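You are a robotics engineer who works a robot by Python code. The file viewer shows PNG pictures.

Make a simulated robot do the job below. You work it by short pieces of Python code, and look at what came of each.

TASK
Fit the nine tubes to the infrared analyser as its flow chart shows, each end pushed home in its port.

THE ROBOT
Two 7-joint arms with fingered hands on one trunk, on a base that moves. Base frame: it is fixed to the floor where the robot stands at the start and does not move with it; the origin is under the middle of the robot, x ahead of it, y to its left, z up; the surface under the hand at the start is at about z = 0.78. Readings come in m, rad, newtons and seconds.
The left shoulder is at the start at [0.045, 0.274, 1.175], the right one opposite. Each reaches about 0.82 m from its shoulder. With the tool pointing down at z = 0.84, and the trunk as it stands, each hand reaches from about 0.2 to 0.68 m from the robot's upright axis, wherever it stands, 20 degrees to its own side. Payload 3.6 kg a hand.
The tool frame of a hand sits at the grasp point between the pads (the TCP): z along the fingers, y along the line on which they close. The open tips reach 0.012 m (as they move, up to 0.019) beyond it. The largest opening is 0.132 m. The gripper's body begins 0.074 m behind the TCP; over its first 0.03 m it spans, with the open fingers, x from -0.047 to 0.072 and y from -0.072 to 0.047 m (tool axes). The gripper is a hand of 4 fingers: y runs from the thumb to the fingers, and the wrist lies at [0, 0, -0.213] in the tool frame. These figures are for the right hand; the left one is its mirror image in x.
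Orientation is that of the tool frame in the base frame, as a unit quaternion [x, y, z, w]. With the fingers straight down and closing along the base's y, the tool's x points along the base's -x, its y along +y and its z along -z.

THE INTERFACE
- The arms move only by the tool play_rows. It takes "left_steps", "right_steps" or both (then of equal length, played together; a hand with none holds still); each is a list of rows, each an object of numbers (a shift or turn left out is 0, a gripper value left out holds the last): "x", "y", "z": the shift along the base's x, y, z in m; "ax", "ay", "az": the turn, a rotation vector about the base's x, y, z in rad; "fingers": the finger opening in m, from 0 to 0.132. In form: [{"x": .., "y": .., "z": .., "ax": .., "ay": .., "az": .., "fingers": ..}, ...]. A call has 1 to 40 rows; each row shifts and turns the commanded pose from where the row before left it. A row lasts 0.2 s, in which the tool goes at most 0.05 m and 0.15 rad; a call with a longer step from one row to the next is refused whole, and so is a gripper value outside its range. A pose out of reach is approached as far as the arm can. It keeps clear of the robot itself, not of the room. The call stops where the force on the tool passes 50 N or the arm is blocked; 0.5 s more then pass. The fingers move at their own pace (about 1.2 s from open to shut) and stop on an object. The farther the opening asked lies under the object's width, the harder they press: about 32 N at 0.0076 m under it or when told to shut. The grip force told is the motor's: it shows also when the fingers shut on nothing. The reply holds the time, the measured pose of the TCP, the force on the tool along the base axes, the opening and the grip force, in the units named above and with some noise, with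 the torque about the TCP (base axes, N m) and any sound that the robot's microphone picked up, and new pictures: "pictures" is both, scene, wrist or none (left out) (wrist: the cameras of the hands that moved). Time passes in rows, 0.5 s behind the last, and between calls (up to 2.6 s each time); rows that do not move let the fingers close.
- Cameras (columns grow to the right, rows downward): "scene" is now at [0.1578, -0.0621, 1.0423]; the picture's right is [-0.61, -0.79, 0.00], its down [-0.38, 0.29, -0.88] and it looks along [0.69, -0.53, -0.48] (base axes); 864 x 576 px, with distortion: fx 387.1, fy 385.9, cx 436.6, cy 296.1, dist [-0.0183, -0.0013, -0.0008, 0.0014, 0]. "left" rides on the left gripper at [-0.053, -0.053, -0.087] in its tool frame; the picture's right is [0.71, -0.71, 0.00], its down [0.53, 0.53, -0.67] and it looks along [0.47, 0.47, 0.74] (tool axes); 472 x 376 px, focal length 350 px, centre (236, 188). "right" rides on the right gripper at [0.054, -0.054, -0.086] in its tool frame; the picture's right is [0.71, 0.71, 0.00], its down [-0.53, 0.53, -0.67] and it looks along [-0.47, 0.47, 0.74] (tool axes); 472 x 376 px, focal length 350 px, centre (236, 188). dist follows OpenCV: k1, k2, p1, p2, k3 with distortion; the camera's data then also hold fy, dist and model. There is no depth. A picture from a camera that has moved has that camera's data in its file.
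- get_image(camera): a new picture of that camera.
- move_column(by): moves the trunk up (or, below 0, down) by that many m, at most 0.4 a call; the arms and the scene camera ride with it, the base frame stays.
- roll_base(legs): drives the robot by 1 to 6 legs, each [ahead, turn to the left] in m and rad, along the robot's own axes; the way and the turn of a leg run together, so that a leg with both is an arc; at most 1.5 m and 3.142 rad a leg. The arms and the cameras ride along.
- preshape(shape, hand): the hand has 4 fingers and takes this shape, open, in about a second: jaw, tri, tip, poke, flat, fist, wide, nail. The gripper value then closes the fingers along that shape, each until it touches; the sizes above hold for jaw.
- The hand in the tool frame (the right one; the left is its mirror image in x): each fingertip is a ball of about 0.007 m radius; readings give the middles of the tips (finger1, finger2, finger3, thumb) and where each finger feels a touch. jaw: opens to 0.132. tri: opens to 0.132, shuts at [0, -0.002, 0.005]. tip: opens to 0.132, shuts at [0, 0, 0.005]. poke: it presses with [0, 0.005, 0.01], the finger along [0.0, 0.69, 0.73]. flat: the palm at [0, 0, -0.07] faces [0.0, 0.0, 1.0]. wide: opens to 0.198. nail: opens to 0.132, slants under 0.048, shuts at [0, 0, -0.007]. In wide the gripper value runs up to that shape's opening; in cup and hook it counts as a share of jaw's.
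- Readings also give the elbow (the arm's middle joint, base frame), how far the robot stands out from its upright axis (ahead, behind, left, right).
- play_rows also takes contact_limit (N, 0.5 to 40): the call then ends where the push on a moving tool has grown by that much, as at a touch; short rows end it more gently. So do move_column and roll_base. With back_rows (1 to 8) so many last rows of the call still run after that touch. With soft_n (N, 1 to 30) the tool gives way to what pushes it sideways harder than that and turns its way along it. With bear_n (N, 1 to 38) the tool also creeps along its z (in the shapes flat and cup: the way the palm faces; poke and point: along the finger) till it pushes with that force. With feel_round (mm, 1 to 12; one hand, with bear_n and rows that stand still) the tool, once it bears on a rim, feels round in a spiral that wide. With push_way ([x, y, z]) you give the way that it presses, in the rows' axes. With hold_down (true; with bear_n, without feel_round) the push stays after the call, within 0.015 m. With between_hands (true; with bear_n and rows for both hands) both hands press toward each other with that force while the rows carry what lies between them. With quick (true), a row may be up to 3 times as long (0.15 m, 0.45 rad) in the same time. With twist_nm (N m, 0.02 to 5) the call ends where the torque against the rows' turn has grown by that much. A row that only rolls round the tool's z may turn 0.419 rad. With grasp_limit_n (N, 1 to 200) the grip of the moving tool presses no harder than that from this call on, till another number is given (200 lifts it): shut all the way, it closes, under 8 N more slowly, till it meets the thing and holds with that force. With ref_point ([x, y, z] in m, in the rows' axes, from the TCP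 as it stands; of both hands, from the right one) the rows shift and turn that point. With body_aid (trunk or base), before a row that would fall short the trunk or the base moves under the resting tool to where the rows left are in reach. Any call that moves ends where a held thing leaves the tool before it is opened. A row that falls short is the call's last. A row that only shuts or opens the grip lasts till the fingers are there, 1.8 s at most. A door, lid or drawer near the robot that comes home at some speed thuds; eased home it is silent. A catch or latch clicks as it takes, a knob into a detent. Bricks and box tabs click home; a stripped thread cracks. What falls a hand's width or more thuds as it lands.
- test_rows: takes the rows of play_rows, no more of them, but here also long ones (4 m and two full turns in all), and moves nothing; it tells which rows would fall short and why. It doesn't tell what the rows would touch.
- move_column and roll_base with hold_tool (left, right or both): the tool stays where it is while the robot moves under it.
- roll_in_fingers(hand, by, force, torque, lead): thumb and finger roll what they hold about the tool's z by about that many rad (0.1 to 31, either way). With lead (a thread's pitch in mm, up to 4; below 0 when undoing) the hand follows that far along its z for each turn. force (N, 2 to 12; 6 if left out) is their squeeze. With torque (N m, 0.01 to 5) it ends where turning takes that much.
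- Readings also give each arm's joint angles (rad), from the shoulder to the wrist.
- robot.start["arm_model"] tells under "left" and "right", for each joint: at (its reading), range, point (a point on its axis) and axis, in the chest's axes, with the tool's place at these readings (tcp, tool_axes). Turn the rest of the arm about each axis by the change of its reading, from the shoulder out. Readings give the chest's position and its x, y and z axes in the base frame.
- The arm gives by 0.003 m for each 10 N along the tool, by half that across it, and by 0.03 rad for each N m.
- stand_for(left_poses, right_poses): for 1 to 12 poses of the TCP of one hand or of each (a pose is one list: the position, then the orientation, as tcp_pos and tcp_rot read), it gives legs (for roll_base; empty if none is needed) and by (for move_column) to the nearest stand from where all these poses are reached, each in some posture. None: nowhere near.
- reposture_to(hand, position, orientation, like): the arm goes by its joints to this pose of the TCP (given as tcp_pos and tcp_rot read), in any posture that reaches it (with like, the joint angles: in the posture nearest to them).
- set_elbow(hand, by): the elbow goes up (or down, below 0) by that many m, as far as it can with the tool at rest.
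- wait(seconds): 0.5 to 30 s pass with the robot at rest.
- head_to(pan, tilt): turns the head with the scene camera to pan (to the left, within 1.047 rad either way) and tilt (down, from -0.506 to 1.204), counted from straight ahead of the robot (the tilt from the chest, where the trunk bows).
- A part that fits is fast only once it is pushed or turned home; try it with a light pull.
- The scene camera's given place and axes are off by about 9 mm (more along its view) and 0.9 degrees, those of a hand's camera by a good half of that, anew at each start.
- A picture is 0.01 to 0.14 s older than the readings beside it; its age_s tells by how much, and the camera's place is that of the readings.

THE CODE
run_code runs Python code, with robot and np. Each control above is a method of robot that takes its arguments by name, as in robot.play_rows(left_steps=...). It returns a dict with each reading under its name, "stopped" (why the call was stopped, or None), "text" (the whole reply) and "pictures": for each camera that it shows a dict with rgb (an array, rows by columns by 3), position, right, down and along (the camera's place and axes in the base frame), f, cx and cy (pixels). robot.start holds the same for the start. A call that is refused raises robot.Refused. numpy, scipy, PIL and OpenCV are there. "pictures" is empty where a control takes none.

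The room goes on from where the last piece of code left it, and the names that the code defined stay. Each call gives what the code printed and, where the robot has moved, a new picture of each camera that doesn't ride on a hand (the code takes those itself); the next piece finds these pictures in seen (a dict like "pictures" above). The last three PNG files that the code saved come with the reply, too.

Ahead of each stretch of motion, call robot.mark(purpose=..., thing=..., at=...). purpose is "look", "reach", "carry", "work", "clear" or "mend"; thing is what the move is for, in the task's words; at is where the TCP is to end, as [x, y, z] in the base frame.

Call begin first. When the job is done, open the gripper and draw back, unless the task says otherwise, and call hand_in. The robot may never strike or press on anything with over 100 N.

Request:
begin()

```text
The code runs in /workdir/runs/start0.
time: 0.0
left_tcp_pos: [0.416, -0.0476, 1.1878]
left_tcp_rot: [0.0, 1.0, 0.0, 0.0]
left_ft_force: [-0.2, 0.0, -0.7]
left_torque: [-0.01, 0.0, 0.03]
left_finger_gap: 0.1319
left_gripper_force: 0.1
left_shape: jaw
left_fingertips: [[-0.0728, -0.0004, 0.0052], [-0.0004, 0.0732, 0.0042], [0.0728, 0.0, 0.0052], [0.0002, -0.0735, 0.0047]]
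left_joint angles: [2.012, 0.305, -1.056, 1.115, -1.285, 1.904, -0.237]
left_elbow: [0.3273, 0.2093, 1.2998]
right_tcp_pos: [0.2699, -0.3708, 1.2106]
right_tcp_rot: [0.0, 1.0, 0.0, 0.0]
right_ft_force: [0.3, 0.1, 0.5]
right_torque: [0.01, -0.01, -0.02]
right_finger_gap: 0.1319
right_gripper_force: 0.1
right_shape: jaw
right_fingertips: [[0.0717, 0.0, 0.0051], [-0.0002, 0.0725, 0.0049], [-0.0717, 0.0, 0.005], [0.0, -0.0735, 0.0052]]
right_joint angles: [1.737, 1.763, -0.895, 2.091, -0.848, 2.011, 2.508]
right_elbow: [0.1015, -0.5604, 1.2851]
trunk travel left (down, up): [-0.424, 0.251]
robot x, y, heading: [0.0004, 0.0018, -0.001]
stands out: [0.497, 0.258, 0.346, 0.633]
chest position: [0.0074, -0.0013, 1.147]
chest axes: [[0.9996, 0.0, -0.0295], [0.0, 1.0, 0.0001], [0.0295, -0.0001, 0.9996]]
head pan, tilt: [-0.653, 0.504]
at 0 s; pictures: scene
```

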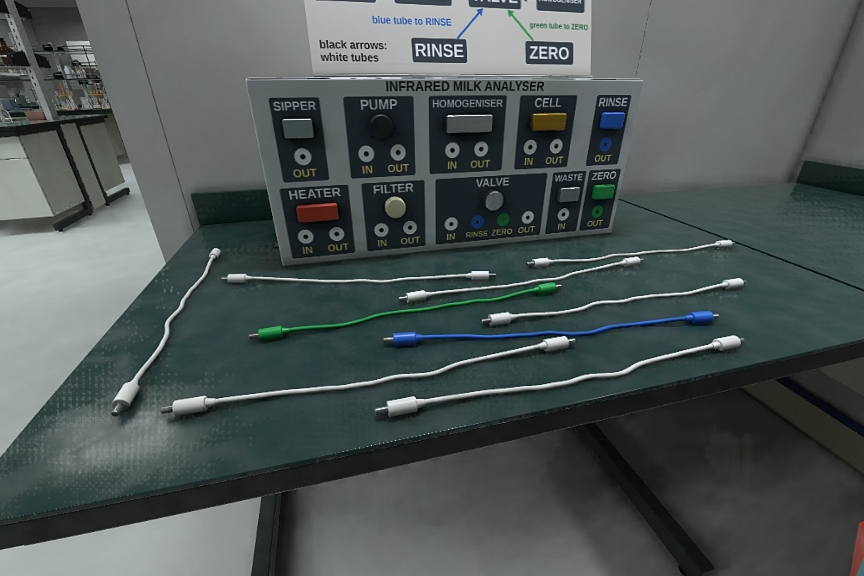

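```python
import numpy as np, cv2, json
from PIL import Image
s=robot.start
for k,v in s.items():
    if k not in('pictures',): print(k, v if k!='text' else '')
for k,p in s['pictures'].items():
    print(k,{a:(b if a!='rgb' else b.shape) for a,b in p.items()})
print([m for m in dir(robot) if not m.startswith('_')])
```

```text
stopped None
text 
time 0.0
left_tcp_pos [0.416, -0.0476, 1.1878]
left_tcp_rot [0.0, 1.0, 0.0, 0.0]
left_ft_force [-0.2, 0.0, -0.7]
left_torque [-0.01, 0.0, 0.03]
left_finger_gap 0.1319
left_gripper_force 0.1
left_shape jaw
left_fingertips [[-0.0728, -0.0004, 0.0052], [-0.0004, 0.0732, 0.0042], [0.0728, 0.0, 0.0052], [0.0002, -0.0735, 0.0047]]
left_joint angles [2.012, 0.305, -1.056, 1.115, -1.285, 1.904, -0.237]
left_elbow [0.3273, 0.2093, 1.2998]
right_tcp_pos [0.2699, -0.3708, 1.2106]
right_tcp_rot [0.0, 1.0, 0.0, 0.0]
right_ft_force [0.3, 0.1, 0.5]
right_torque [0.01, -0.01, -0.02]
right_finger_gap 0.1319
right_gripper_force 0.1
right_shape jaw
right_fingertips [[0.0717, 0.0, 0.0051], [-0.0002, 0.0725, 0.0049], [-0.0717, 0.0, 0.005], [0.0, -0.0735, 0.0052]]
right_joint angles [1.737, 1.763, -0.895, 2.091, -0.848, 2.011, 2.508]
right_elbow [0.1015, -0.5604, 1.2851]
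trunk travel left (down, up) [-0.424, 0.251]
robot x, y, heading [0.0004, 0.0018, -0.001]
stands out [0.497, 0.258, 0.346, 0.633]
chest position [0.0074, -0.0013, 1.147]
chest axes [[0.9996, 0.0, -0.0295], [0.0, 1.0, 0.0001], [0.0295, -0.0001, 0.9996]]
head pan, tilt [-0.653, 0.504]
arm_model {'left': {'at': [2.01219, 0.30578, -1.05505, 1.11509, -1.28474, 1.9045, -0.23771], 'range': [[-1.15192, 2.96706], [-0.40143, 2.56563], [-2.56563, 2.56563], [0.03491, 2.51327], [-2.86234, 2.86234], [-2.00713, 2.00713], [-3.00197, 3.00197]], 'point': [[0.0191, 0.2146, 0.0015], [0.0373, 0.2742, 0.0289], [0.1219, 0.2629, 0.0673], [0.3133, 0.2085, 0.1619], [0.3592, 0.133, 0.2013], [0.4008, -0.0468, 0.2667], [0.4024, -0.0468, 0.2117]], 'axis': [[0.0002, -0.9554, -0.2955], [-0.4278, -0.2672, 0.8635], [-0.9039, 0.1206, -0.4104], [0.3748, -0.239, -0.8957], [-0.2127, 0.9183, -0.334], [0.9715, 0.2355, 0.0287], [-0.0296, 0.0, 0.9996]], 'slides': [False, False, False, False, False, False, False], 'tcp': [0.4071, -0.0468, 0.0539], 'tool_axes': [[-0.9996, -0.0001, -0.0296], [-0.0001, 1.0, 0.0], [0.0296, 0.0, -0.9996]]}, 'right': {'at': [1.73678, 1.76331, -0.89553, 2.09056, -0.84806, 2.01132, 2.50856], 'range': [[-1.15192, 2.96706], [-0.40143, 2.56563], [-2.56563, 2.56563], [0.03491, 2.51327], [-2.86234, 2.86234], [-2.00713, 2.00713], [-3.00197, 3.00197]], 'point': [[0.0191, -0.2145, 0.0015], [0.0389, -0.2756, 0.0239], [0.0488, -0.364, 0.053], [0.0911, -0.5616, 0.1409], [0.1515, -0.5139, 0.1995], [0.2537, -0.371, 0.2861], [0.2553, -0.371, 0.2311]], 'axis': [[-0.0002, -0.9553, 0.2956], [0.166, -0.2915, -0.9421], [0.1056, -0.9446, 0.3109], [-0.7424, 0.1331, 0.6566], [0.5218, 0.7296, 0.4421], [-0.8062, 0.5911, -0.024], [0.0297, -0.0001, -0.9996]], 'slides': [False, False, False, False, False, False, False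], 'tcp': [0.26, -0.371, 0.0733], 'tool_axes': [[-0.9996, -0.0005, -0.0297], [-0.0005, 1.0, -0.0001], [0.0297, -0.0001, -0.9996]]}}
scene {'position': array([ 0.1578, -0.0621,  1.0423]), 'right': array([-6.077e-01, -7.942e-01,  4.000e-04]), 'down': array([-0.3843,  0.2936, -0.8753]), 'along': array([ 0.695 , -0.532 , -0.4836]), 'f': 387.1, 'cx': 436.6, 'cy': 296.1, 'fy': 385.9, 'dist': array([-0.0183, -0.0013, -0.0008,  0.0014,  0.    ]), 'model': 'radial', 'age_s': 0.049, 'rgb': (576, 864, 3)}
right {'position': array([ 0.2158, -0.425 ,  1.2987]), 'right': array([-7.077e-01,  7.065e-01,  2.000e-04]), 'down': array([0.5252, 0.5258, 0.6691]), 'along': array([ 0.4726,  0.4736, -0.7432]), 'f': 350.2, 'cx': 236.0, 'cy': 188.0, 'age_s': 0.025, 'rgb': (376, 472, 3)}
left {'position': array([ 0.4675, -0.0999,  1.2754]), 'right': array([-7.067e-01, -7.075e-01, -2.000e-04]), 'down': array([-0.5259,  0.5252,  0.669 ]), 'along': array([-0.4733,  0.4729, -0.7432]), 'f': 350.2, 'cx': 236.0, 'cy': 188.0, 'age_s': 0.045, 'rgb': (376, 472, 3)}
['Refused', 'start']
at 0 s; pictures: none, as the robot has not moved
```

```python
import os
def save(p,name,scale=1,crop=None):
    im=p['rgb'] if isinstance(p,dict) else p
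    if crop is not None: im=im[crop[1]:crop[3],crop[0]:crop[2]]
    if scale!=1: im=cv2.resize(im,None,fx=scale,fy=scale,interpolation=cv2.INTER_CUBIC)
    Image.fromarray(im).save(name)
r=robot.get_image(camera='left'); print(r['text']); L0=r['pictures']['left']
r=robot.get_image(camera='right'); R0=r['pictures']['right']
S0=s['pictures']['scene']
save(L0,'l.png',2); save(R0,'r.png',2); save(S0,'s.png',3,(220,0,680,280))
```

```text
taken
at 0 s; pictures: l.png, r.png, s.png
```

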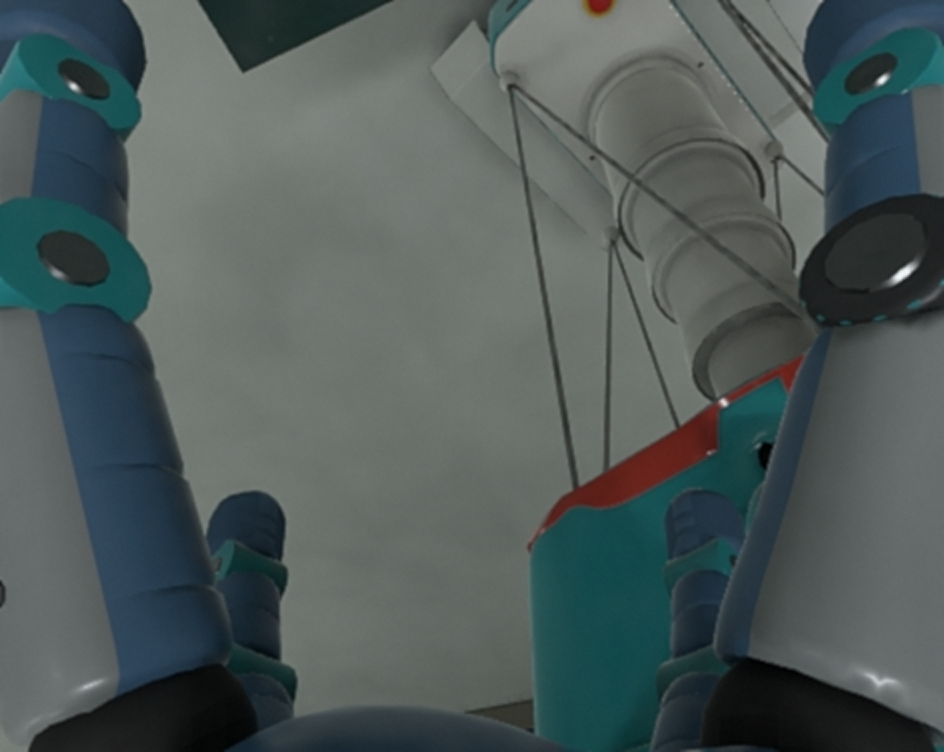

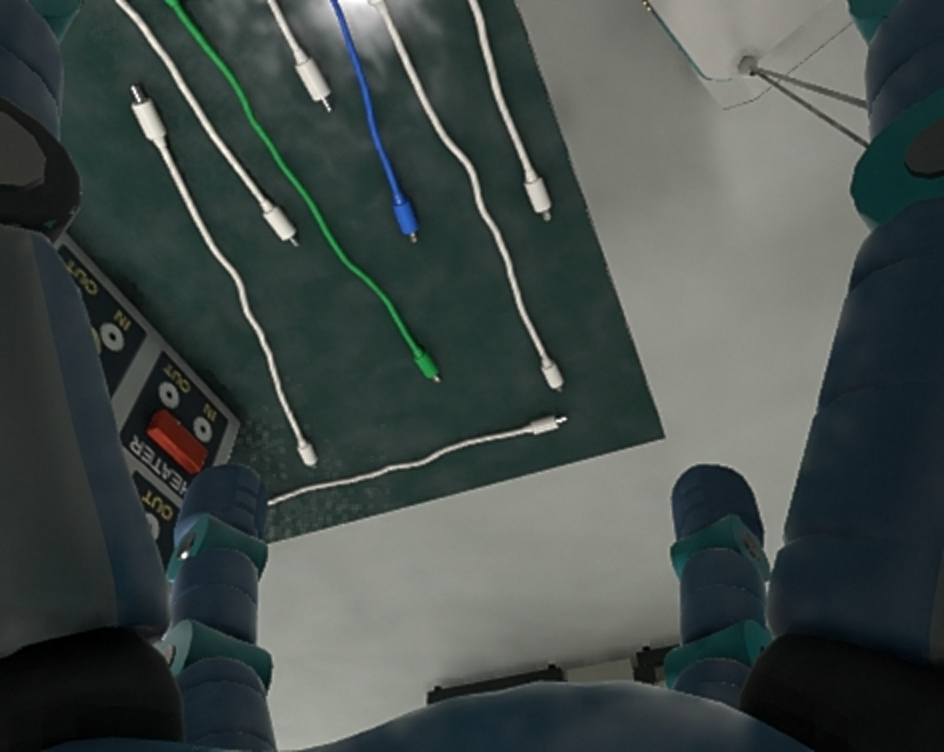

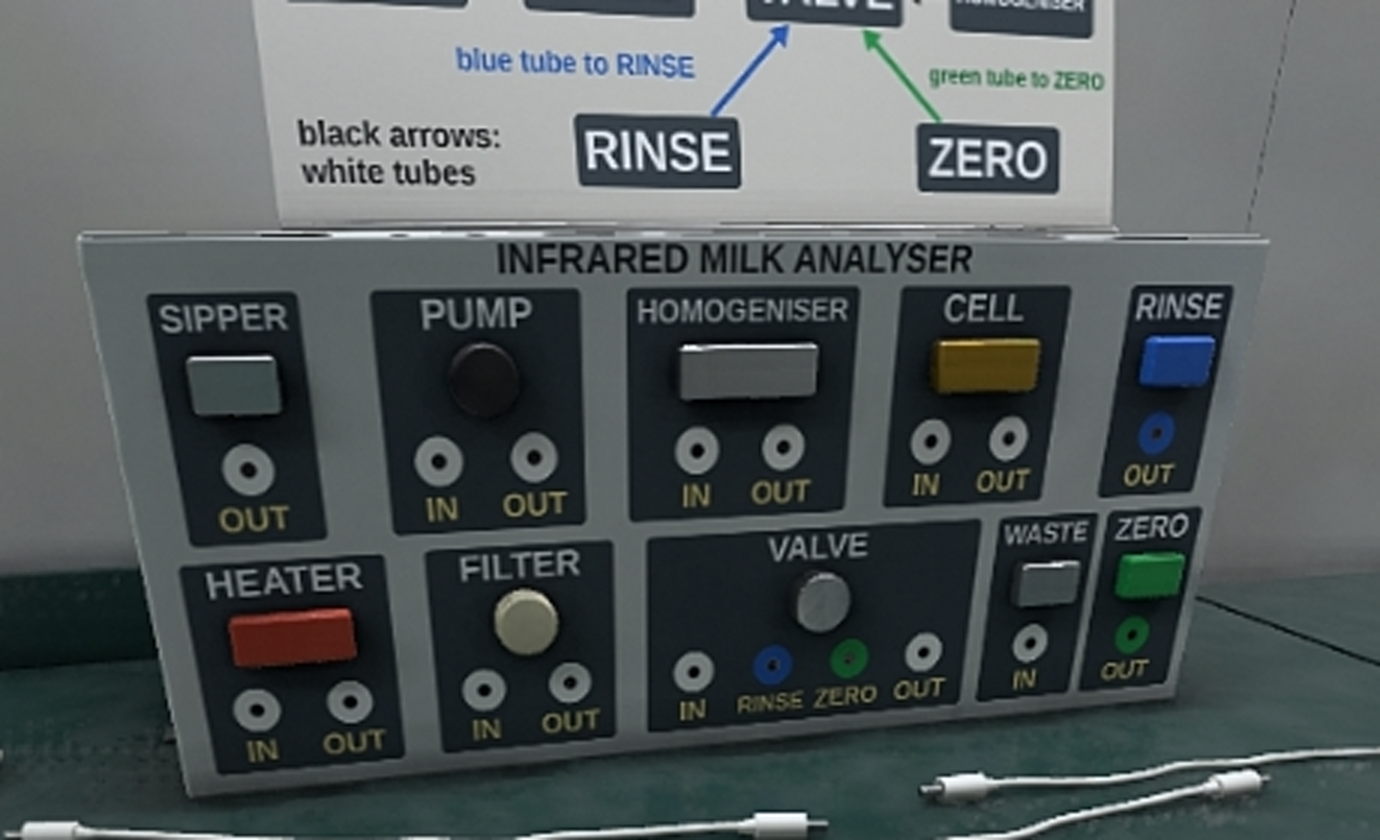

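```python
robot.mark(purpose="look",thing="flow chart",at=[0.2699,-0.3708,1.2106])
r=robot.head_to(pan=-0.70,tilt=0.1); print(r['text'])
S1=r['pictures']['scene']
print({a:(b if a!='rgb' else b.shape) for a,b in S1.items()})
save(S1,'s.png',3,(200,20,660,420))
```

```text
time: 1.3
left_tcp_pos: [0.4166, -0.0455, 1.1866]
left_tcp_rot: [0.0, 1.0, 0.0, -0.001]
left_ft_force: [-0.3, 0.5, -1.2]
left_torque: [0.02, 0.02, 0.01]
left_finger_gap: 0.1319
left_gripper_force: 0.1
left_shape: jaw
left_fingertips: [[-0.0728, -0.0004, 0.0052], [-0.0004, 0.0732, 0.0042], [0.0728, 0.0, 0.0052], [0.0002, -0.0735, 0.0047]]
left_joint angles: [2.011, 0.307, -1.056, 1.119, -1.285, 1.904, -0.237]
left_elbow: [0.3255, 0.2099, 1.2992]
right_tcp_pos: [0.2707, -0.3698, 1.2092]
right_tcp_rot: [0.0, 1.0, 0.0, -0.001]
right_ft_force: [-0.8, -0.6, 0.0]
right_torque: [0.0, 0.01, -0.02]
right_finger_gap: 0.1319
right_gripper_force: 0.2
right_shape: jaw
right_fingertips: [[0.0717, 0.0, 0.0051], [-0.0002, 0.0725, 0.0049], [-0.0717, 0.0, 0.005], [0.0, -0.0735, 0.0052]]
right_joint angles: [1.737, 1.763, -0.895, 2.093, -0.848, 2.009, 2.51]
right_elbow: [0.1015, -0.5604, 1.2851]
trunk travel left (down, up): [-0.424, 0.251]
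robot x, y, heading: [0.0004, 0.0018, -0.001]
stands out: [0.497, 0.258, 0.346, 0.633]
chest position: [0.0074, -0.0013, 1.147]
chest axes: [[0.9996, 0.0, -0.0295], [0.0, 1.0, 0.0001], [0.0295, -0.0001, 0.9996]]
head pan, tilt: [-0.698, 0.099]
{'position': array([ 0.157 , -0.0674,  1.0848]), 'right': array([-6.432e-01, -7.657e-01,  4.000e-04]), 'down': array([-0.0763,  0.0636, -0.9951]), 'along': array([ 0.7619, -0.6401, -0.0993]), 'f': 387.1, 'cx': 436.6, 'cy': 296.1, 'fy': 385.9, 'dist': array([-0.0183, -0.0013, -0.0008,  0.0014,  0.    ]), 'model': 'radial', 'age_s': 0.025, 'rgb': (576, 864, 3)}
at 1 s; pictures: scene, s.png
```

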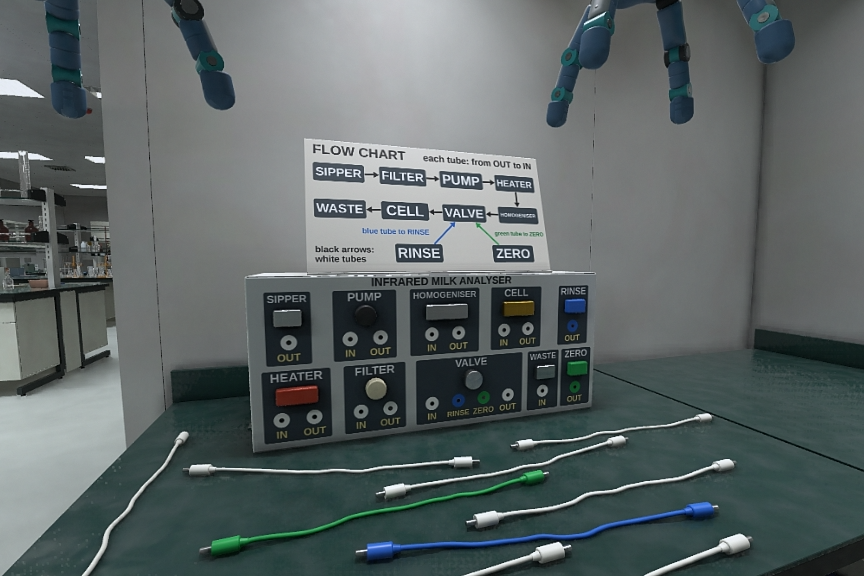

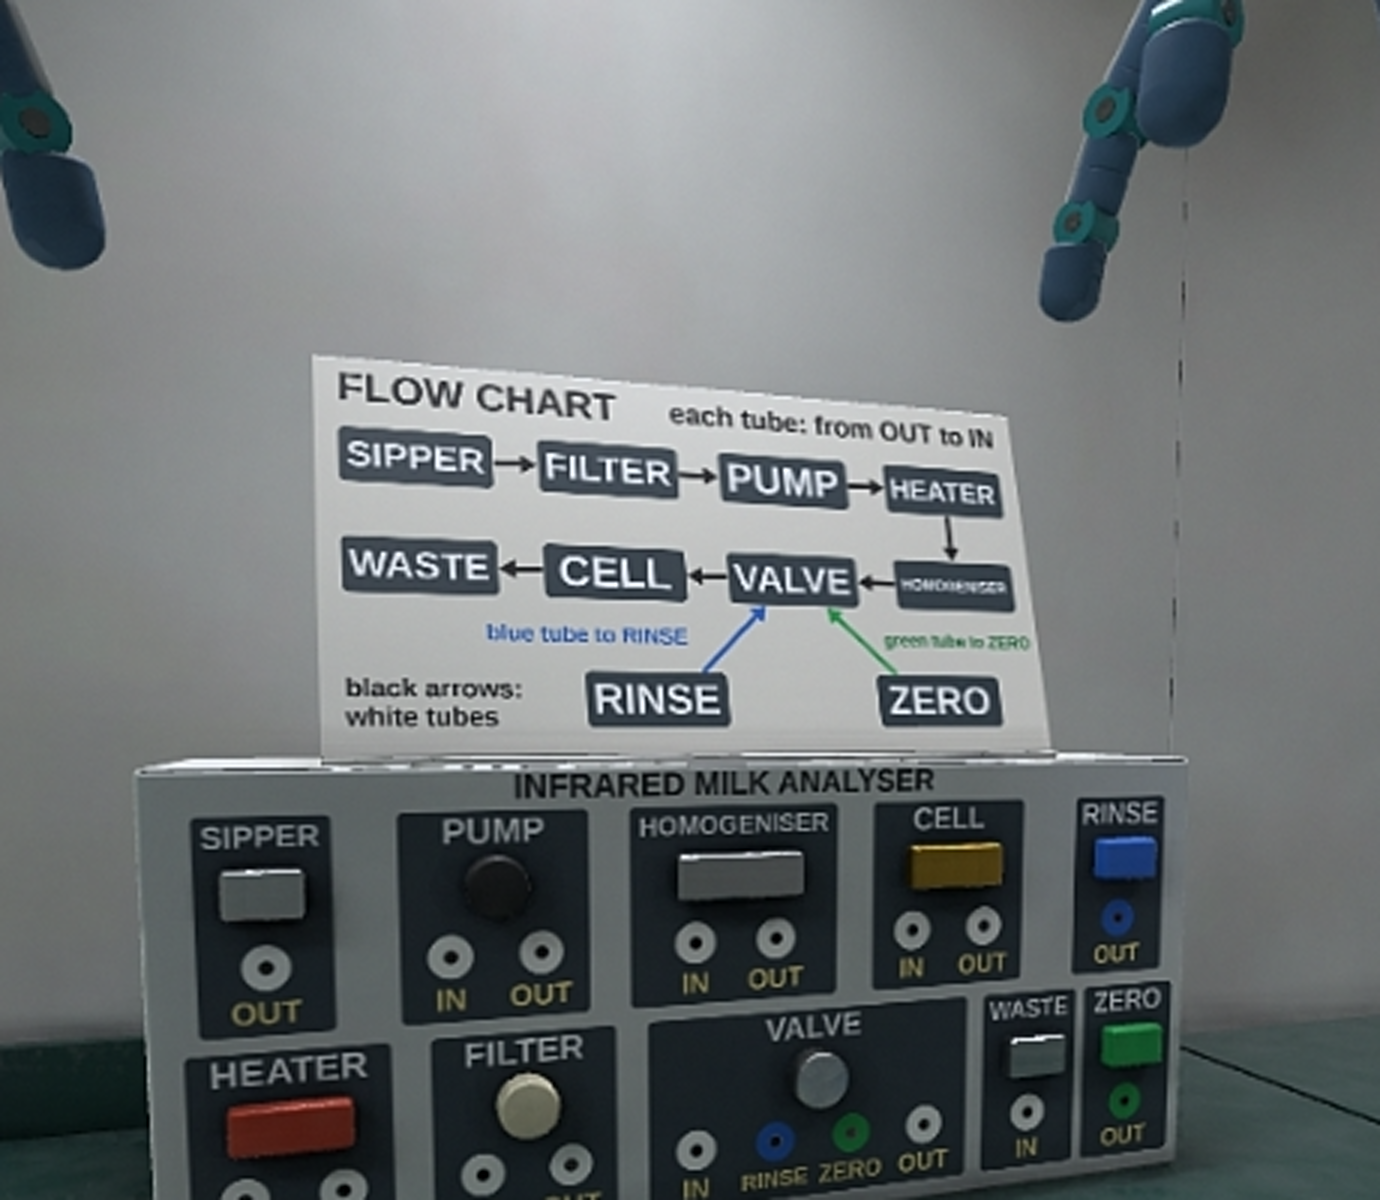

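```python
def K_of(p): return np.array([[p['f'],0,p['cx']],[0,p.get('fy',p['f']),p['cy']],[0,0,1.]])
def D_of(p): return np.array(p['dist'],float) if p.get('dist') is not None else np.zeros(5)
def Rc(p):
    M=np.array([p['right'],p['down'],p['along']]).T
    u,_,vt=np.linalg.svd(M); return u@vt
def ray(p,uv):
    n=cv2.undistortPoints(np.array(uv,float).reshape(-1,1,2),K_of(p),D_of(p)).reshape(-1,2)
    d=np.c_[n,np.ones(len(n))]@Rc(p).T
    d/=np.linalg.norm(d,axis=1,keepdims=True)
    return d[0] if np.ndim(uv)==1 else d
def proj(p,X):
    X=np.array(X,float); one=X.ndim==1
    c=(X.reshape(-1,3)-p['position'])@Rc(p)
    uv,_=cv2.projectPoints(c.reshape(-1,1,3),np.zeros(3),np.zeros(3),K_of(p),D_of(p))
    uv=uv.reshape(-1,2); return uv[0] if one else uv
def onz(p,uv,z):
    d=ray(p,uv); o=np.array(p['position'])
    t=(z-o[2])/d[...,2]
    return o+d*np.expand_dims(t,-1)
def tri(obs):
    A=np.zeros((3,3));b=np.zeros(3)
    for p,uv in obs:
        d=ray(p,uv);M=np.eye(3)-np.outer(d,d);A+=M;b+=M@p['position']
    X=np.linalg.solve(A,b)
    return X,[np.round(proj(p,X)-uv,1).tolist() for p,uv in obs]
np.set_printoptions(precision=4,suppress=True,linewidth=160)
for nm,a,b in [('green L',(270,334),(213,182)),('blue L',(403,340),(202,107)),('w',(190,406),(276,186)),('w2',(401,407),(269,97)),('wside',(126,396),(272,212)),('w3',(236,278),(153.5,226)),('w4',(414,297),(140,112)),('w5',(481,275),(75,60)),('heat in',(306,236),(101.5,214)),('heat out',(337,233),(84,197)),('corner',(0,0),(332,218))]:
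    print(nm,tri([(S0,a),(R0,b)]), onz(S0,a,0.787), onz(R0,b,0.787))
save(S0,'s.png',3,(90,220,450,440)); save(S0,'s2.png',3,(400,220,760,440))
```

```text
green L (array([ 0.5677, -0.1358,  0.7841]), [[3.2, 2.1], [0.1, 2.2]]) [ 0.5697 -0.1334  0.787 ] [ 0.5617 -0.1414  0.787 ]
blue L (array([ 0.4653, -0.2565,  0.7797]), [[5.2, 3.5], [-0.6, 4.4]]) [ 0.4659 -0.2501  0.787 ] [ 0.455  -0.2635  0.787 ]
w (array([ 0.4853, -0.0433,  0.7896]), [[5.8, 3.2], [0.2, 2.8]]) [ 0.4962 -0.0395  0.787 ] [ 0.4821 -0.0473  0.787 ]
w2 (array([ 0.373 , -0.1944,  0.7855]), [[6.7, 4.5], [-1.1, 4.5]]) [ 0.38   -0.1919  0.787 ] [ 0.3662 -0.1998  0.787 ]
wside (array([0.5363, 0.0036, 0.7906]), [[3.9, 2.0], [0.3, 1.7]]) [0.5471 0.0074 0.787 ] [0.5356 0.0023 0.787 ]
w3 (array([ 0.7566, -0.1407,  0.7818]), [[2.1, 1.5], [0.2, 1.6]]) [ 0.752  -0.1378  0.787 ] [ 0.7471 -0.1471  0.787 ]
w4 (array([ 0.5446, -0.3246,  0.7793]), [[3.4, 2.3], [-0.3, 3.4]]) [ 0.5413 -0.317   0.787 ] [ 0.5341 -0.3295  0.787 ]
w5 (array([ 0.5392, -0.4455,  0.7803]), [[2.8, 1.8], [-0.3, 3.5]]) [ 0.5365 -0.4366  0.787 ] [ 0.5297 -0.4475  0.787 ]
heat in (array([ 0.7568, -0.257 ,  0.8232]), [[1.6, 1.3], [0.1, 1.6]]) [ 0.8645 -0.2893  0.787 ] [ 0.7938 -0.247   0.787 ]
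heat out (array([ 0.7406, -0.3039,  0.8224]), [[1.8, 1.4], [0.1, 1.9]]) [ 0.844  -0.3436  0.787 ] [ 0.7748 -0.2978  0.787 ]
corner (array([ 0.3493, -0.0789,  1.0325]), [[169.5, 114.7], [27.6, 31.0]]) [-1.8634 -0.2649  0.787 ] [0.4572 0.1065 0.787 ]
at 1 s; pictures: s.png, s2.png
```

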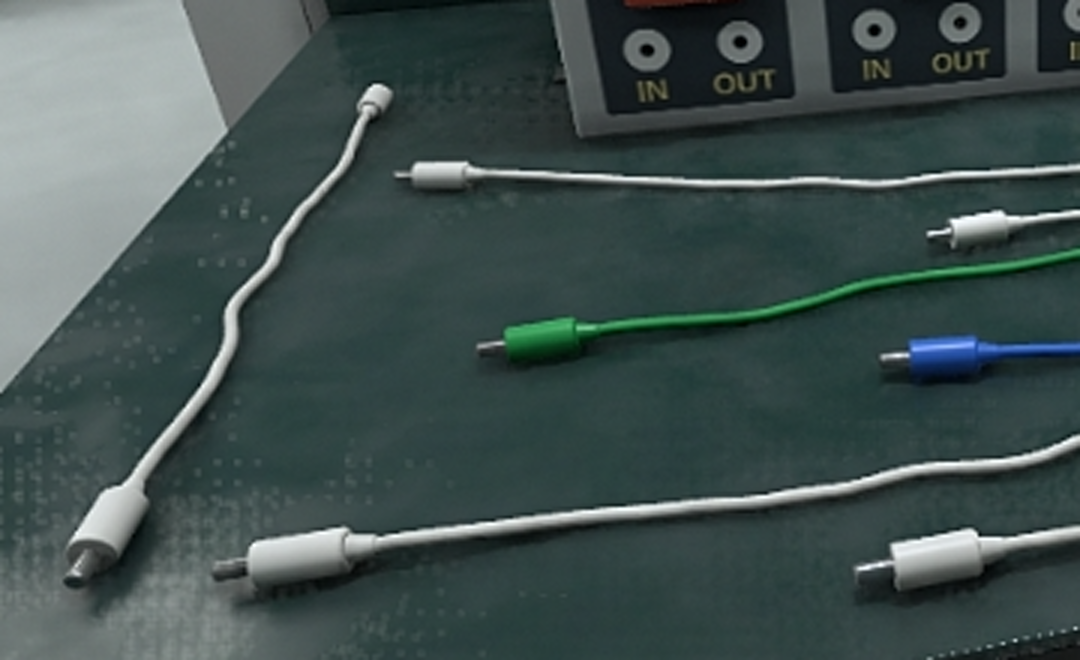

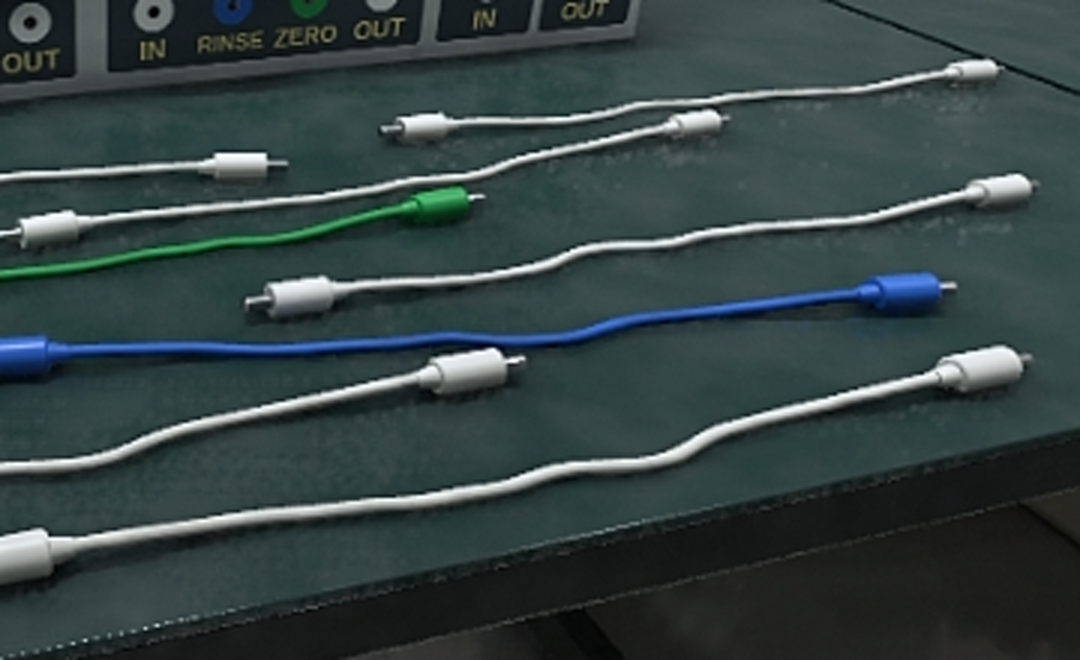

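```python
ports_px0={'SIP_OUT':(302.8,156.6),'PUMP_IN':(366.2,153.6),'PUMP_OUT':(398,152.5),'HOM_IN':(452.3,150),'HOM_OUT':(481,149),'CELL_IN':(530.3,147),'CELL_OUT':(556.3,146),'RINSE_OUT':(605.3,144.3),
'HEAT_IN':(305.6,236.5),'HEAT_OUT':(336.7,233.8),'FIL_IN':(381.3,230),'FIL_OUT':(410,227.5),'VAL_IN':(451.2,223.8),'VAL_RINSE':(477.7,221.5),'VAL_ZERO':(503,219.3),'VAL_OUT':(527.7,217.3),'WASTE_IN':(563,214.3),'ZERO_OUT':(597.2,211.6)}
a=onz(S0,(283,265),0.78);b=onz(S0,(611.5,232),0.78);print(a,b,np.linalg.norm(a-b),np.degrees(np.arctan2(*(b-a)[[1,0]])))
def onplane(p,uv,P0,n):
    d=ray(p,uv);o=np.array(p['position']);t=((P0-o)@n)/(d@n);return o+d*np.expand_dims(t,-1)
u=(b-a)/np.linalg.norm(b-a); n=np.cross(u,[0,0,1]); print(u,n)
for k,uv in ports_px0.items():
    X=onplane(S0,uv,a,n); print(k,X,round((X-a)@u,4), proj(S1,X))
print(onplane(S0,(246.5,78.5),a,n),onplane(S0,(643,80),a,n))
ends={'side':[(126,396),(215,253)],'w1':[(190,406),(556,344)],'w2':[(401,407),(727,343)],'blue':[(403,340),(702,318)],'green':[(270,334),(547,288)],'w6':[(499,319),(734,283)],'w4':[(416,297),(632,261)],'w5':[(236,278),(481,275)],'w7':[(541,262),(724,243)]}
for k,e in ends.items():
    A=onz(S0,e[0],.787);B=onz(S0,e[1],.787);print(k,A,B,np.linalg.norm(A-B).round(3),np.degrees(np.arctan2(*(B-A)[[1,0]])).round(1))
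for uv in [(0,526),(432,430),(864,333),(0,472),(195,228),(620,200),(864,290)]: print(uv,onz(S0,uv,.78))
```

```text
[ 0.7727 -0.214   0.78  ] [ 0.5335 -0.7924  0.78  ] 0.6259031272649965 -112.46777300165498
[-0.3822 -0.9241  0.    ] [-0.9241  0.3822  0.    ]
SIP_OUT [ 0.7505 -0.2675  0.9483] 0.0579 [288.3234 346.4113]
PUMP_IN [ 0.715  -0.3534  0.9485] 0.1508 [349.6256 342.446 ]
PUMP_OUT [ 0.6963 -0.3987  0.9481] 0.1999 [379.9401 340.776 ]
HOM_IN [ 0.6627 -0.48    0.9485] 0.2878 [431.102  337.3184]
HOM_OUT [ 0.644  -0.5251  0.9482] 0.3367 [457.8387 335.7428]
CELL_IN [ 0.6103 -0.6066  0.9484] 0.4249 [503.2749 332.7439]
CELL_OUT [ 0.5916 -0.6518  0.9484] 0.4738 [527.0007 331.1854]
RINSE_OUT [ 0.5545 -0.7416  0.9482] 0.571 [571.3057 328.3566]
HEAT_IN [ 0.7562 -0.2537  0.8254] 0.043 [281.5156 423.77  ]
HEAT_OUT [ 0.7374 -0.2992  0.8254] 0.0922 [314.2685 420.0427]
FIL_IN [ 0.7094 -0.367   0.8253] 0.1657 [360.5646 414.7605]
FIL_OUT [ 0.6906 -0.4125  0.8253] 0.2149 [389.9446 411.302 ]
VAL_IN [ 0.6625 -0.4805  0.8256] 0.2884 [431.5536 406.2255]
VAL_RINSE [ 0.6436 -0.5261  0.8256] 0.3377 [457.9682 403.0419]
VAL_ZERO [ 0.6251 -0.571   0.8257] 0.3863 [482.9363 399.9995]
VAL_OUT [ 0.6063 -0.6162  0.8255] 0.4353 [507.0934 397.1747]
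WASTE_IN [ 0.5785 -0.6836  0.8256] 0.5082 [541.2185 392.9991]
ZERO_OUT [ 0.5501 -0.7522  0.8252] 0.5824 [573.8846 389.1513]
[ 0.772  -0.2157  1.0499] [ 0.5355 -0.7875  1.0493]
side [0.5471 0.0074 0.787 ] [ 0.879  -0.1325  0.787 ] 0.36 -22.9
w1 [ 0.4962 -0.0395  0.787 ] [ 0.3559 -0.3813  0.787 ] 0.37 -112.3
w2 [ 0.38   -0.1919  0.787 ] [ 0.239  -0.5357  0.787 ] 0.372 -112.3
blue [ 0.4659 -0.2501  0.787 ] [ 0.2791 -0.5706  0.787 ] 0.371 -120.2
green [ 0.5697 -0.1334  0.787 ] [ 0.4485 -0.4818  0.787 ] 0.369 -109.2
w6 [ 0.4316 -0.3685  0.787 ] [ 0.2913 -0.7132  0.787 ] 0.372 -112.1
w4 [ 0.5397 -0.3192  0.787 ] [ 0.425  -0.6696  0.787 ] 0.369 -108.1
w5 [ 0.752  -0.1378  0.787 ] [ 0.5365 -0.4366  0.787 ] 0.368 -125.8
w7 [ 0.513  -0.5475  0.787 ] [ 0.3647 -0.8845  0.787 ] 0.368 -113.7
(0, 526) [0.4565 0.0875 0.78  ]
(432, 430) [ 0.347  -0.2019  0.78  ]
(864, 333) [ 0.1448 -0.7061  0.78  ]
(0, 472) [0.5152 0.0951 0.78  ]
(195, 228) [ 1.0742 -0.1287  0.78  ]
(620, 200) [ 0.6552 -1.0353  0.78  ]
(864, 290) [ 0.1666 -0.8613  0.78  ]
at 1 s; pictures: none, as the robot has not moved
```

```python
from scipy.spatial.transform import Rotation as Rot
from scipy.optimize import least_squares
PA=a.copy();PA[2]=0;PU=u.copy();PN=n.copy()
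def toP(X):
    X=np.array(X,float);return np.stack([(X-PA)@PU,(X-PA)@PN,X[...,2]],-1)
def frP(q):
    q=np.array(q,float);return PA+q[...,0:1]*PU+q[...,1:2]*PN+q[...,2:3]*np.array([0,0,1.])
for uv in [(590,428),(700,570),(716,574),(275,495),(265,574),(770,383),(864,432),(864,470),(760,400)]:
    print(uv,toP(onz(S0,uv,0.03)))
im=(255*(S0['rgb']/255.)**0.5).astype(np.uint8); save(im,'s.png',1.6)
AM=s['arm_model']
def fk(hand,q,full=False):
    m=AM[hand];R=np.eye(3);t=np.zeros(3);pts=[]
    for i in range(7):
        p=np.array(m['point'][i]);ax=np.array(m['axis'][i]);ax/=np.linalg.norm(ax)
        pts.append(R@p+t)
        Ri=Rot.from_rotvec(ax*(q[i]-m['at'][i])).as_matrix()
        t=R@(p-Ri@p)+t;R=R@Ri
    P=R@np.array(m['tcp'])+t;Rt=R@np.array(m['tool_axes']).T
    return (P,Rt,pts) if full else (P,Rt)
C0=np.array(s['chest position']);CA=np.array(s['chest axes']).T
for h in('left','right'):
    P,Rt,pts=fk(h,s[h+'_joint angles'],True);print(C0+CA@P,CA@Rt,C0+CA@pts[3],C0+CA.T@P)
```

```text
(590, 428) [ 0.8273 -0.1255  0.03  ]
(700, 570) [0.8236 0.3286 0.03  ]
(716, 574) [0.8531 0.3463 0.03  ]
(275, 495) [-0.1714 -0.1394  0.03  ]
(265, 574) [-0.1768  0.0689  0.03  ]
(770, 383) [ 1.6346 -0.1342  0.03  ]
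(864, 432) [1.7055 0.1405 0.03  ]
(864, 470) [1.5317 0.2443 0.03  ]
(760, 400) [ 1.508  -0.0735  0.03  ]
[ 0.4159 -0.0483  1.1884] [[-1.0001 -0.0007  0.0002]
 [-0.0007  1.      0.0008]
 [-0.0002  0.0008 -1.0001]] [0.3254 0.207  1.2995] [ 0.4128 -0.0483  1.2124]
[ 0.2695 -0.3721  1.2126] [[-1.0001 -0.0019  0.0009]
 [-0.0019  1.     -0.    ]
 [-0.0009  0.     -1.0001]] [ 0.1027 -0.5629  1.2851] [ 0.2651 -0.3721  1.228 ]
at 1 s; pictures: s.png
```

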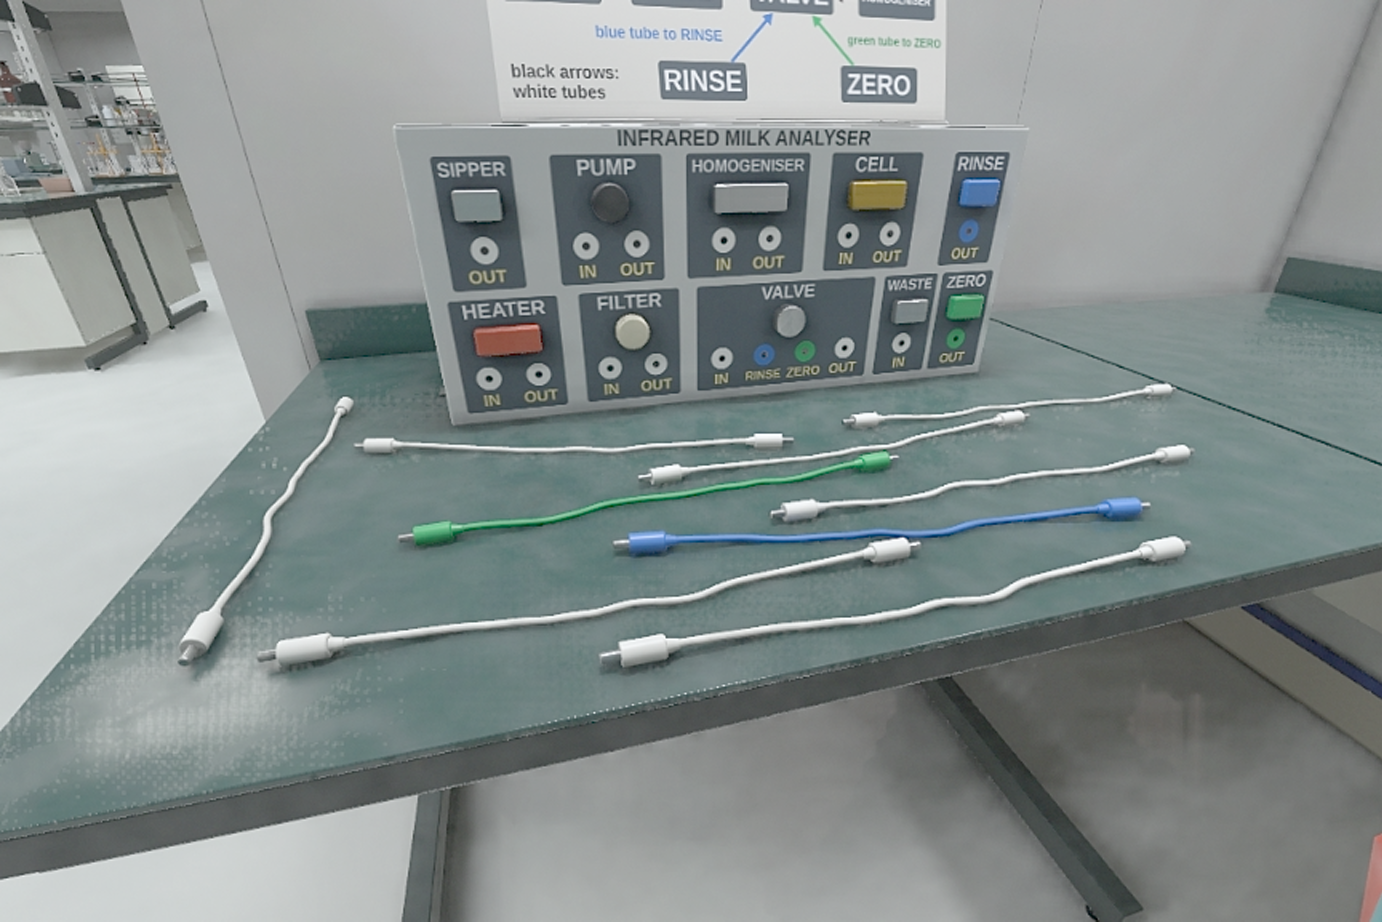

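```python
Z=np.array([0,0,1.])
def head_vec(psi):
    c,s_=np.cos(np.radians(psi)),np.sin(np.radians(psi))
    return -PN*c-PU*s_
def toolR(hand,psi,th,side):
    # side: +1 camera on the left of the heading, -1 on the right, 0 at the rear
    A=head_vec(psi);l=np.cross(Z,A);t=np.radians(th)
    z=np.sin(t)*A-np.cos(t)*Z;f=np.cos(t)*A+np.sin(t)*Z
    c=l*side if side else -f
    ct=np.array([1,-1,0.])/2**.5 if hand=='right' else np.array([-1,-1,0.])/2**.5
    Mw=np.array([c,np.cross(z,c),z]).T;Mt=np.array([ct,np.cross([0,0,1.],ct),[0,0,1.]]).T
    return Mw@Mt.T
def ik(hand,P,R,q0,C,A,w=0.02):
    rg=np.array(AM[hand]['range']);Pl=A.T@(P-C);Rl=A.T@R;mid=rg.mean(1)
    def f(q):
        p,r=fk(hand,q);return np.r_[(p-Pl)*10,Rot.from_matrix(r@Rl.T).as_rotvec(),w*0.1*(q-q0)]
    o=least_squares(f,np.clip(q0,rg[:,0]+.051,rg[:,1]-.051),bounds=(rg[:,0]+.05,rg[:,1]-.05),max_nfev=60)
    return o.x,np.linalg.norm(o.fun[:6])
def stand(u_,d_):
    P=frP([u_,d_,0]);Rz=np.array([-PN,-PU,Z]).T
    return P+Rz@C0,Rz@CA
import time
t0=time.time()
Cs,As=stand(0.25,0.70)
for hand,side in(('right',1),('right',-1)):
  q0=np.array(s[hand+'_joint angles'])
  for nm,q,psi in [('low.58',(0.582,0.02,0.826),0),('low.288',(0.288,0.02,0.826),0),('up.288',(0.288,0.02,0.948),0),('w7L',(0.407,0.11,0.79),90),('w7R',(0.776,0.12,0.79),-90),('greenR',(0.371,0.2,0.79),-87),('w2R',(0.5,0.37,0.79),-90),('w2L',(0.13,0.37,0.79),90),('greenL',(0.0,0.218,0.79),93)]:
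    qq,e=ik(hand,frP(q),toolR(hand,psi,48,side),q0,Cs,As)
    pts=fk(hand,qq,True)[2]
    print(hand,side,nm,qq.round(2),round(e,3),'elbow',toP(Cs+As@pts[3]).round(2))
print(time.time()-t0)
```

```text
right 1 low.58 [ 1.43  0.87 -1.98  1.28  0.54 -0.44  2.5 ] 0.0 elbow [0.68 0.38 1.15]
right 1 low.288 [ 1.3   0.2  -1.43  0.89  0.53 -0.92  2.17] 0.0 elbow [0.49 0.36 1.06]
right 1 up.288 [ 1.57  0.36 -1.52  1.14  0.81 -1.04  2.19] 0.0 elbow [0.52 0.34 1.16]
right 1 w7L [ 1.08  0.5  -1.09  0.59 -0.95  1.17  2.28] 0.0 elbow [0.61 0.38 1.03]
right 1 w7R [ 1.24  0.64 -1.79  0.65 -2.04  1.33 -0.26] 0.0 elbow [0.64 0.37 1.07]
right 1 greenR [ 1.43 -0.11 -1.89  0.57 -1.77  1.74  0.18] 0.0 elbow [0.4  0.38 1.07]
right 1 w2R [ 1.35  0.5  -1.86  1.84 -1.82  1.85  0.95] 0.0 elbow [0.58 0.35 1.09]
right 1 w2L [ 1.58  0.25 -2.05  1.71 -0.24 -0.2   2.6 ] 0.0 elbow [0.49 0.34 1.14]
right 1 greenL [ 1.34 -0.35 -1.57  0.22 -0.68  0.65  2.59] 0.108 elbow [0.34 0.43 1.04]
right -1 low.58 [ 1.09  0.9  -1.37  1.28 -2.53  0.62  1.96] 0.0 elbow [0.71 0.41 1.08]
right -1 low.288 [ 1.42  0.2  -1.69  0.89 -2.44  0.84  2.32] 0.0 elbow [0.49 0.35 1.09]
right -1 up.288 [ 1.6   0.37 -1.58  1.14 -2.29  1.01  2.22] 0.0 elbow [0.52 0.34 1.16]
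right -1 w7L [ 1.09  0.51 -1.13  0.59 -0.91  1.16 -0.87] 0.0 elbow [0.61 0.38 1.03]
right -1 w7R [ 1.22  0.65 -1.72  0.65 -2.09  1.35  2.88] 0.0 elbow [0.64 0.37 1.07]
right -1 greenR [ 1.3  -0.33 -0.93  0.08 -2.81  1.76  2.95] 0.095 elbow [0.35 0.42 1.05]
right -1 w2R [ 0.31  0.66 -0.74  2.25 -2.81  1.96  2.95] 0.716 elbow [0.7  0.56 0.91]
right -1 w2L [ 1.15  0.37 -1.59  1.72 -2.19  0.45  0.97] 0.0 elbow [0.56 0.37 1.03]
right -1 greenL [ 1.34 -0.35 -1.57  0.22 -0.68  0.65 -0.55] 0.108 elbow [0.34 0.43 1.04]
5.076116561889648
at 1 s; pictures: none, as the robot has not moved
```

```python
from scipy.interpolate import PchipInterpolator
from scipy.spatial.transform import Slerp
ST={'r':r}
def upd(r): 
    if 'right_tcp_pos' in r: ST['r']=r
    return r
def pose(hand,r=None):
    r=r or ST['r'];return np.array(r[hand+'_tcp_pos']),Rot.from_quat(r[hand+'_tcp_rot']).as_matrix()
def gap(hand): return ST['r'][hand+'_finger_gap']
def path(hand,wps,vmax=0.04,wmax=0.13,n=None,start=None,g0=None,ease=True):
    """wps: list of (P,R,g); smooth rows from the present pose through them"""
    P0,R0=start or pose(hand)
    Ps=[P0];Rs=[R0];gs=[g0 if g0 is not None else GC.get(hand,gap(hand))]
    for P,R,g in wps:
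        Ps.append(np.array(P,float));Rs.append(Rs[-1] if R is None else R);gs.append(gs[-1] if g is None else g)
    seg=[max(np.linalg.norm(Ps[i+1]-Ps[i])/vmax,Rot.from_matrix(Rs[i+1]@Rs[i].T).magnitude()/wmax,0.3) for i in range(len(wps))]
    T=np.r_[0,np.cumsum(seg)]
    fp=PchipInterpolator(T,np.array(Ps));fr=Slerp(T,Rot.from_matrix(np.array(Rs)))
    N=n or int(np.ceil(T[-1]))+(2 if ease else 0)
    while True:
        w=np.ones(N)
        if ease and N>=4: w[0]=.5;w[-1]=.35;w[-2]=.75
        t=np.minimum(np.r_[0,np.cumsum(w)]/w.sum()*T[-1],T[-1])
        P=fp(t);R=fr(t);g=np.interp(t,T,gs)
        dP=np.diff(P,axis=0);dR=(R[1:]*R[:-1].inv()).as_rotvec()
        if np.linalg.norm(dP,axis=1).max()<0.0495 and np.linalg.norm(dR,axis=1).max()<0.148: break
        N+=1
    rows=[]
    chg=np.ptp(gs)>1e-6
    for i in range(N):
        d=dict(zip(('x','y','z','ax','ay','az'),map(float,np.r_[dP[i],dR[i]])))
        if chg: d['fingers']=float(np.clip(g[i+1],0,0.132))
        rows.append(d)
    return rows
GC={}
def brief(r,hands=('left','right')):
    print('t',r.get('time'),'stopped:',r['stopped'])
    for h in hands:
        P,R=pose(h,r)
        print(h,'P',toP(P),'F',r[h+'_ft_force'],'T',r[h+'_torque'],'gap',r[h+'_finger_gap'],'grip',r[h+'_gripper_force'],'q',r[h+'_joint angles'])
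    known=('time','left_','right_','trunk','robot x','stands','chest','head')
    for l in r['text'].split('\n'):
        if not l.startswith(known) or 'touch' in l: print('  >',l)
def play(hand,rows,**kw):
    r=upd(robot.play_rows(**{hand+'_steps':rows},**kw))
    for w in rows:
        if 'fingers' in w: GC[hand]=w['fingers']
    brief(r,(hand,));return r
a0=np.degrees(np.arctan2(-PN[1],-PN[0]));print(a0)
Rr=toolR('right',90-a0,48,1)
Pr=np.array([0.42,-0.17,1.0]);Pl=np.array([0.33,0.30,1.12])
rr=path('right',[(Pr,Rr,0.04)]);rl=path('left',[(Pl,None,0.04)]);N=max(len(rr),len(rl))
rr=path('right',[(Pr,Rr,0.04)],n=N);rl=path('left',[(Pl,None,0.04)],n=N)
print(N,robot.test_rows(left_steps=rl,right_steps=rr)['text'])
```

```text
-22.46777300165496
12 every row is in reach
left fingertips at the last pose, as now bent (base frame): [[0.402, 0.299, 1.117], [0.329, 0.372, 1.117], [0.256, 0.299, 1.117], [0.329, 0.226, 1.117]]
right fingertips at the last pose, as now bent (base frame): [[0.367, -0.134, 1.038], [0.469, -0.134, 1.038], [0.469, -0.202, 0.962], [0.367, -0.203, 0.962]]
at 1 s; pictures: scene
```

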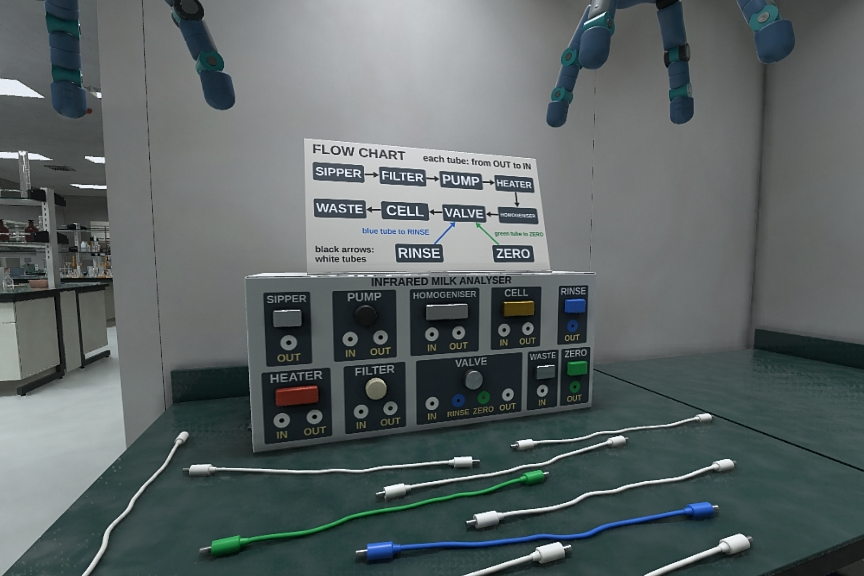

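```python
robot.mark(purpose="reach",thing="first white tube",at=Pr.tolist())
r=upd(robot.play_rows(left_steps=rl,right_steps=rr,pictures='both'));GC['left']=GC['right']=0.04
print(r['text'])
S2=r['pictures']['scene'];R2=r['pictures']['right']
save(R2,'r.png',2);save(S2,'s.png',3,(240,60,700,460))
```

```text
time: 4.8
left_tcp_pos: [0.3296, 0.2982, 1.121]
left_tcp_rot: [0.0, 1.0, 0.0, -0.001]
left_ft_force: [0.1, 0.8, 0.1]
left_torque: [0.0, 0.0, -0.04]
left_finger_gap: 0.0415
left_gripper_force: 0.0
left_shape: jaw
left_fingertips: [[-0.0264, 0.0001, 0.0051], [-0.0001, 0.026, 0.0046], [0.0258, -0.0001, 0.0047], [0.0, -0.0267, 0.0049]]
left_joint angles: [1.653, 1.511, -1.052, 2.18, -1.058, 1.751, -0.459]
left_elbow: [0.18, 0.5395, 1.2711]
right_tcp_pos: [0.4188, -0.1714, 1.0016]
right_tcp_rot: [0.349, 0.844, 0.376, -0.157]
right_ft_force: [0.3, 0.2, -1.3]
right_torque: [0.0, -0.05, 0.01]
right_finger_gap: 0.0402
right_gripper_force: 0.0
right_shape: jaw
right_fingertips: [[0.0272, 0.0001, 0.0052], [-0.0002, 0.0253, 0.005], [-0.0267, 0.0, 0.0052], [0.0, -0.0267, 0.0054]]
right_joint angles: [1.203, 1.337, -1.171, 1.988, -0.897, 0.857, 2.986]
right_elbow: [0.2195, -0.5406, 1.1758]
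left joints allow a turn about the tool's z of: [2.618, -3.491]
right joints allow a turn about the tool's z of: [1.047, -6.283]
trunk travel left (down, up): [-0.424, 0.251]
robot x, y, heading: [0.0004, 0.0018, -0.001]
stands out: [0.473, 0.258, 0.605, 0.608]
chest position: [0.0068, 0.0005, 1.1454]
chest axes: [[0.9996, 0.0, -0.0299], [0.0, 1.0, 0.0], [0.0299, 0.0, 0.9996]]
head pan, tilt: [-0.698, 0.099]
at 5 s; pictures: scene, r.png, s.png
```

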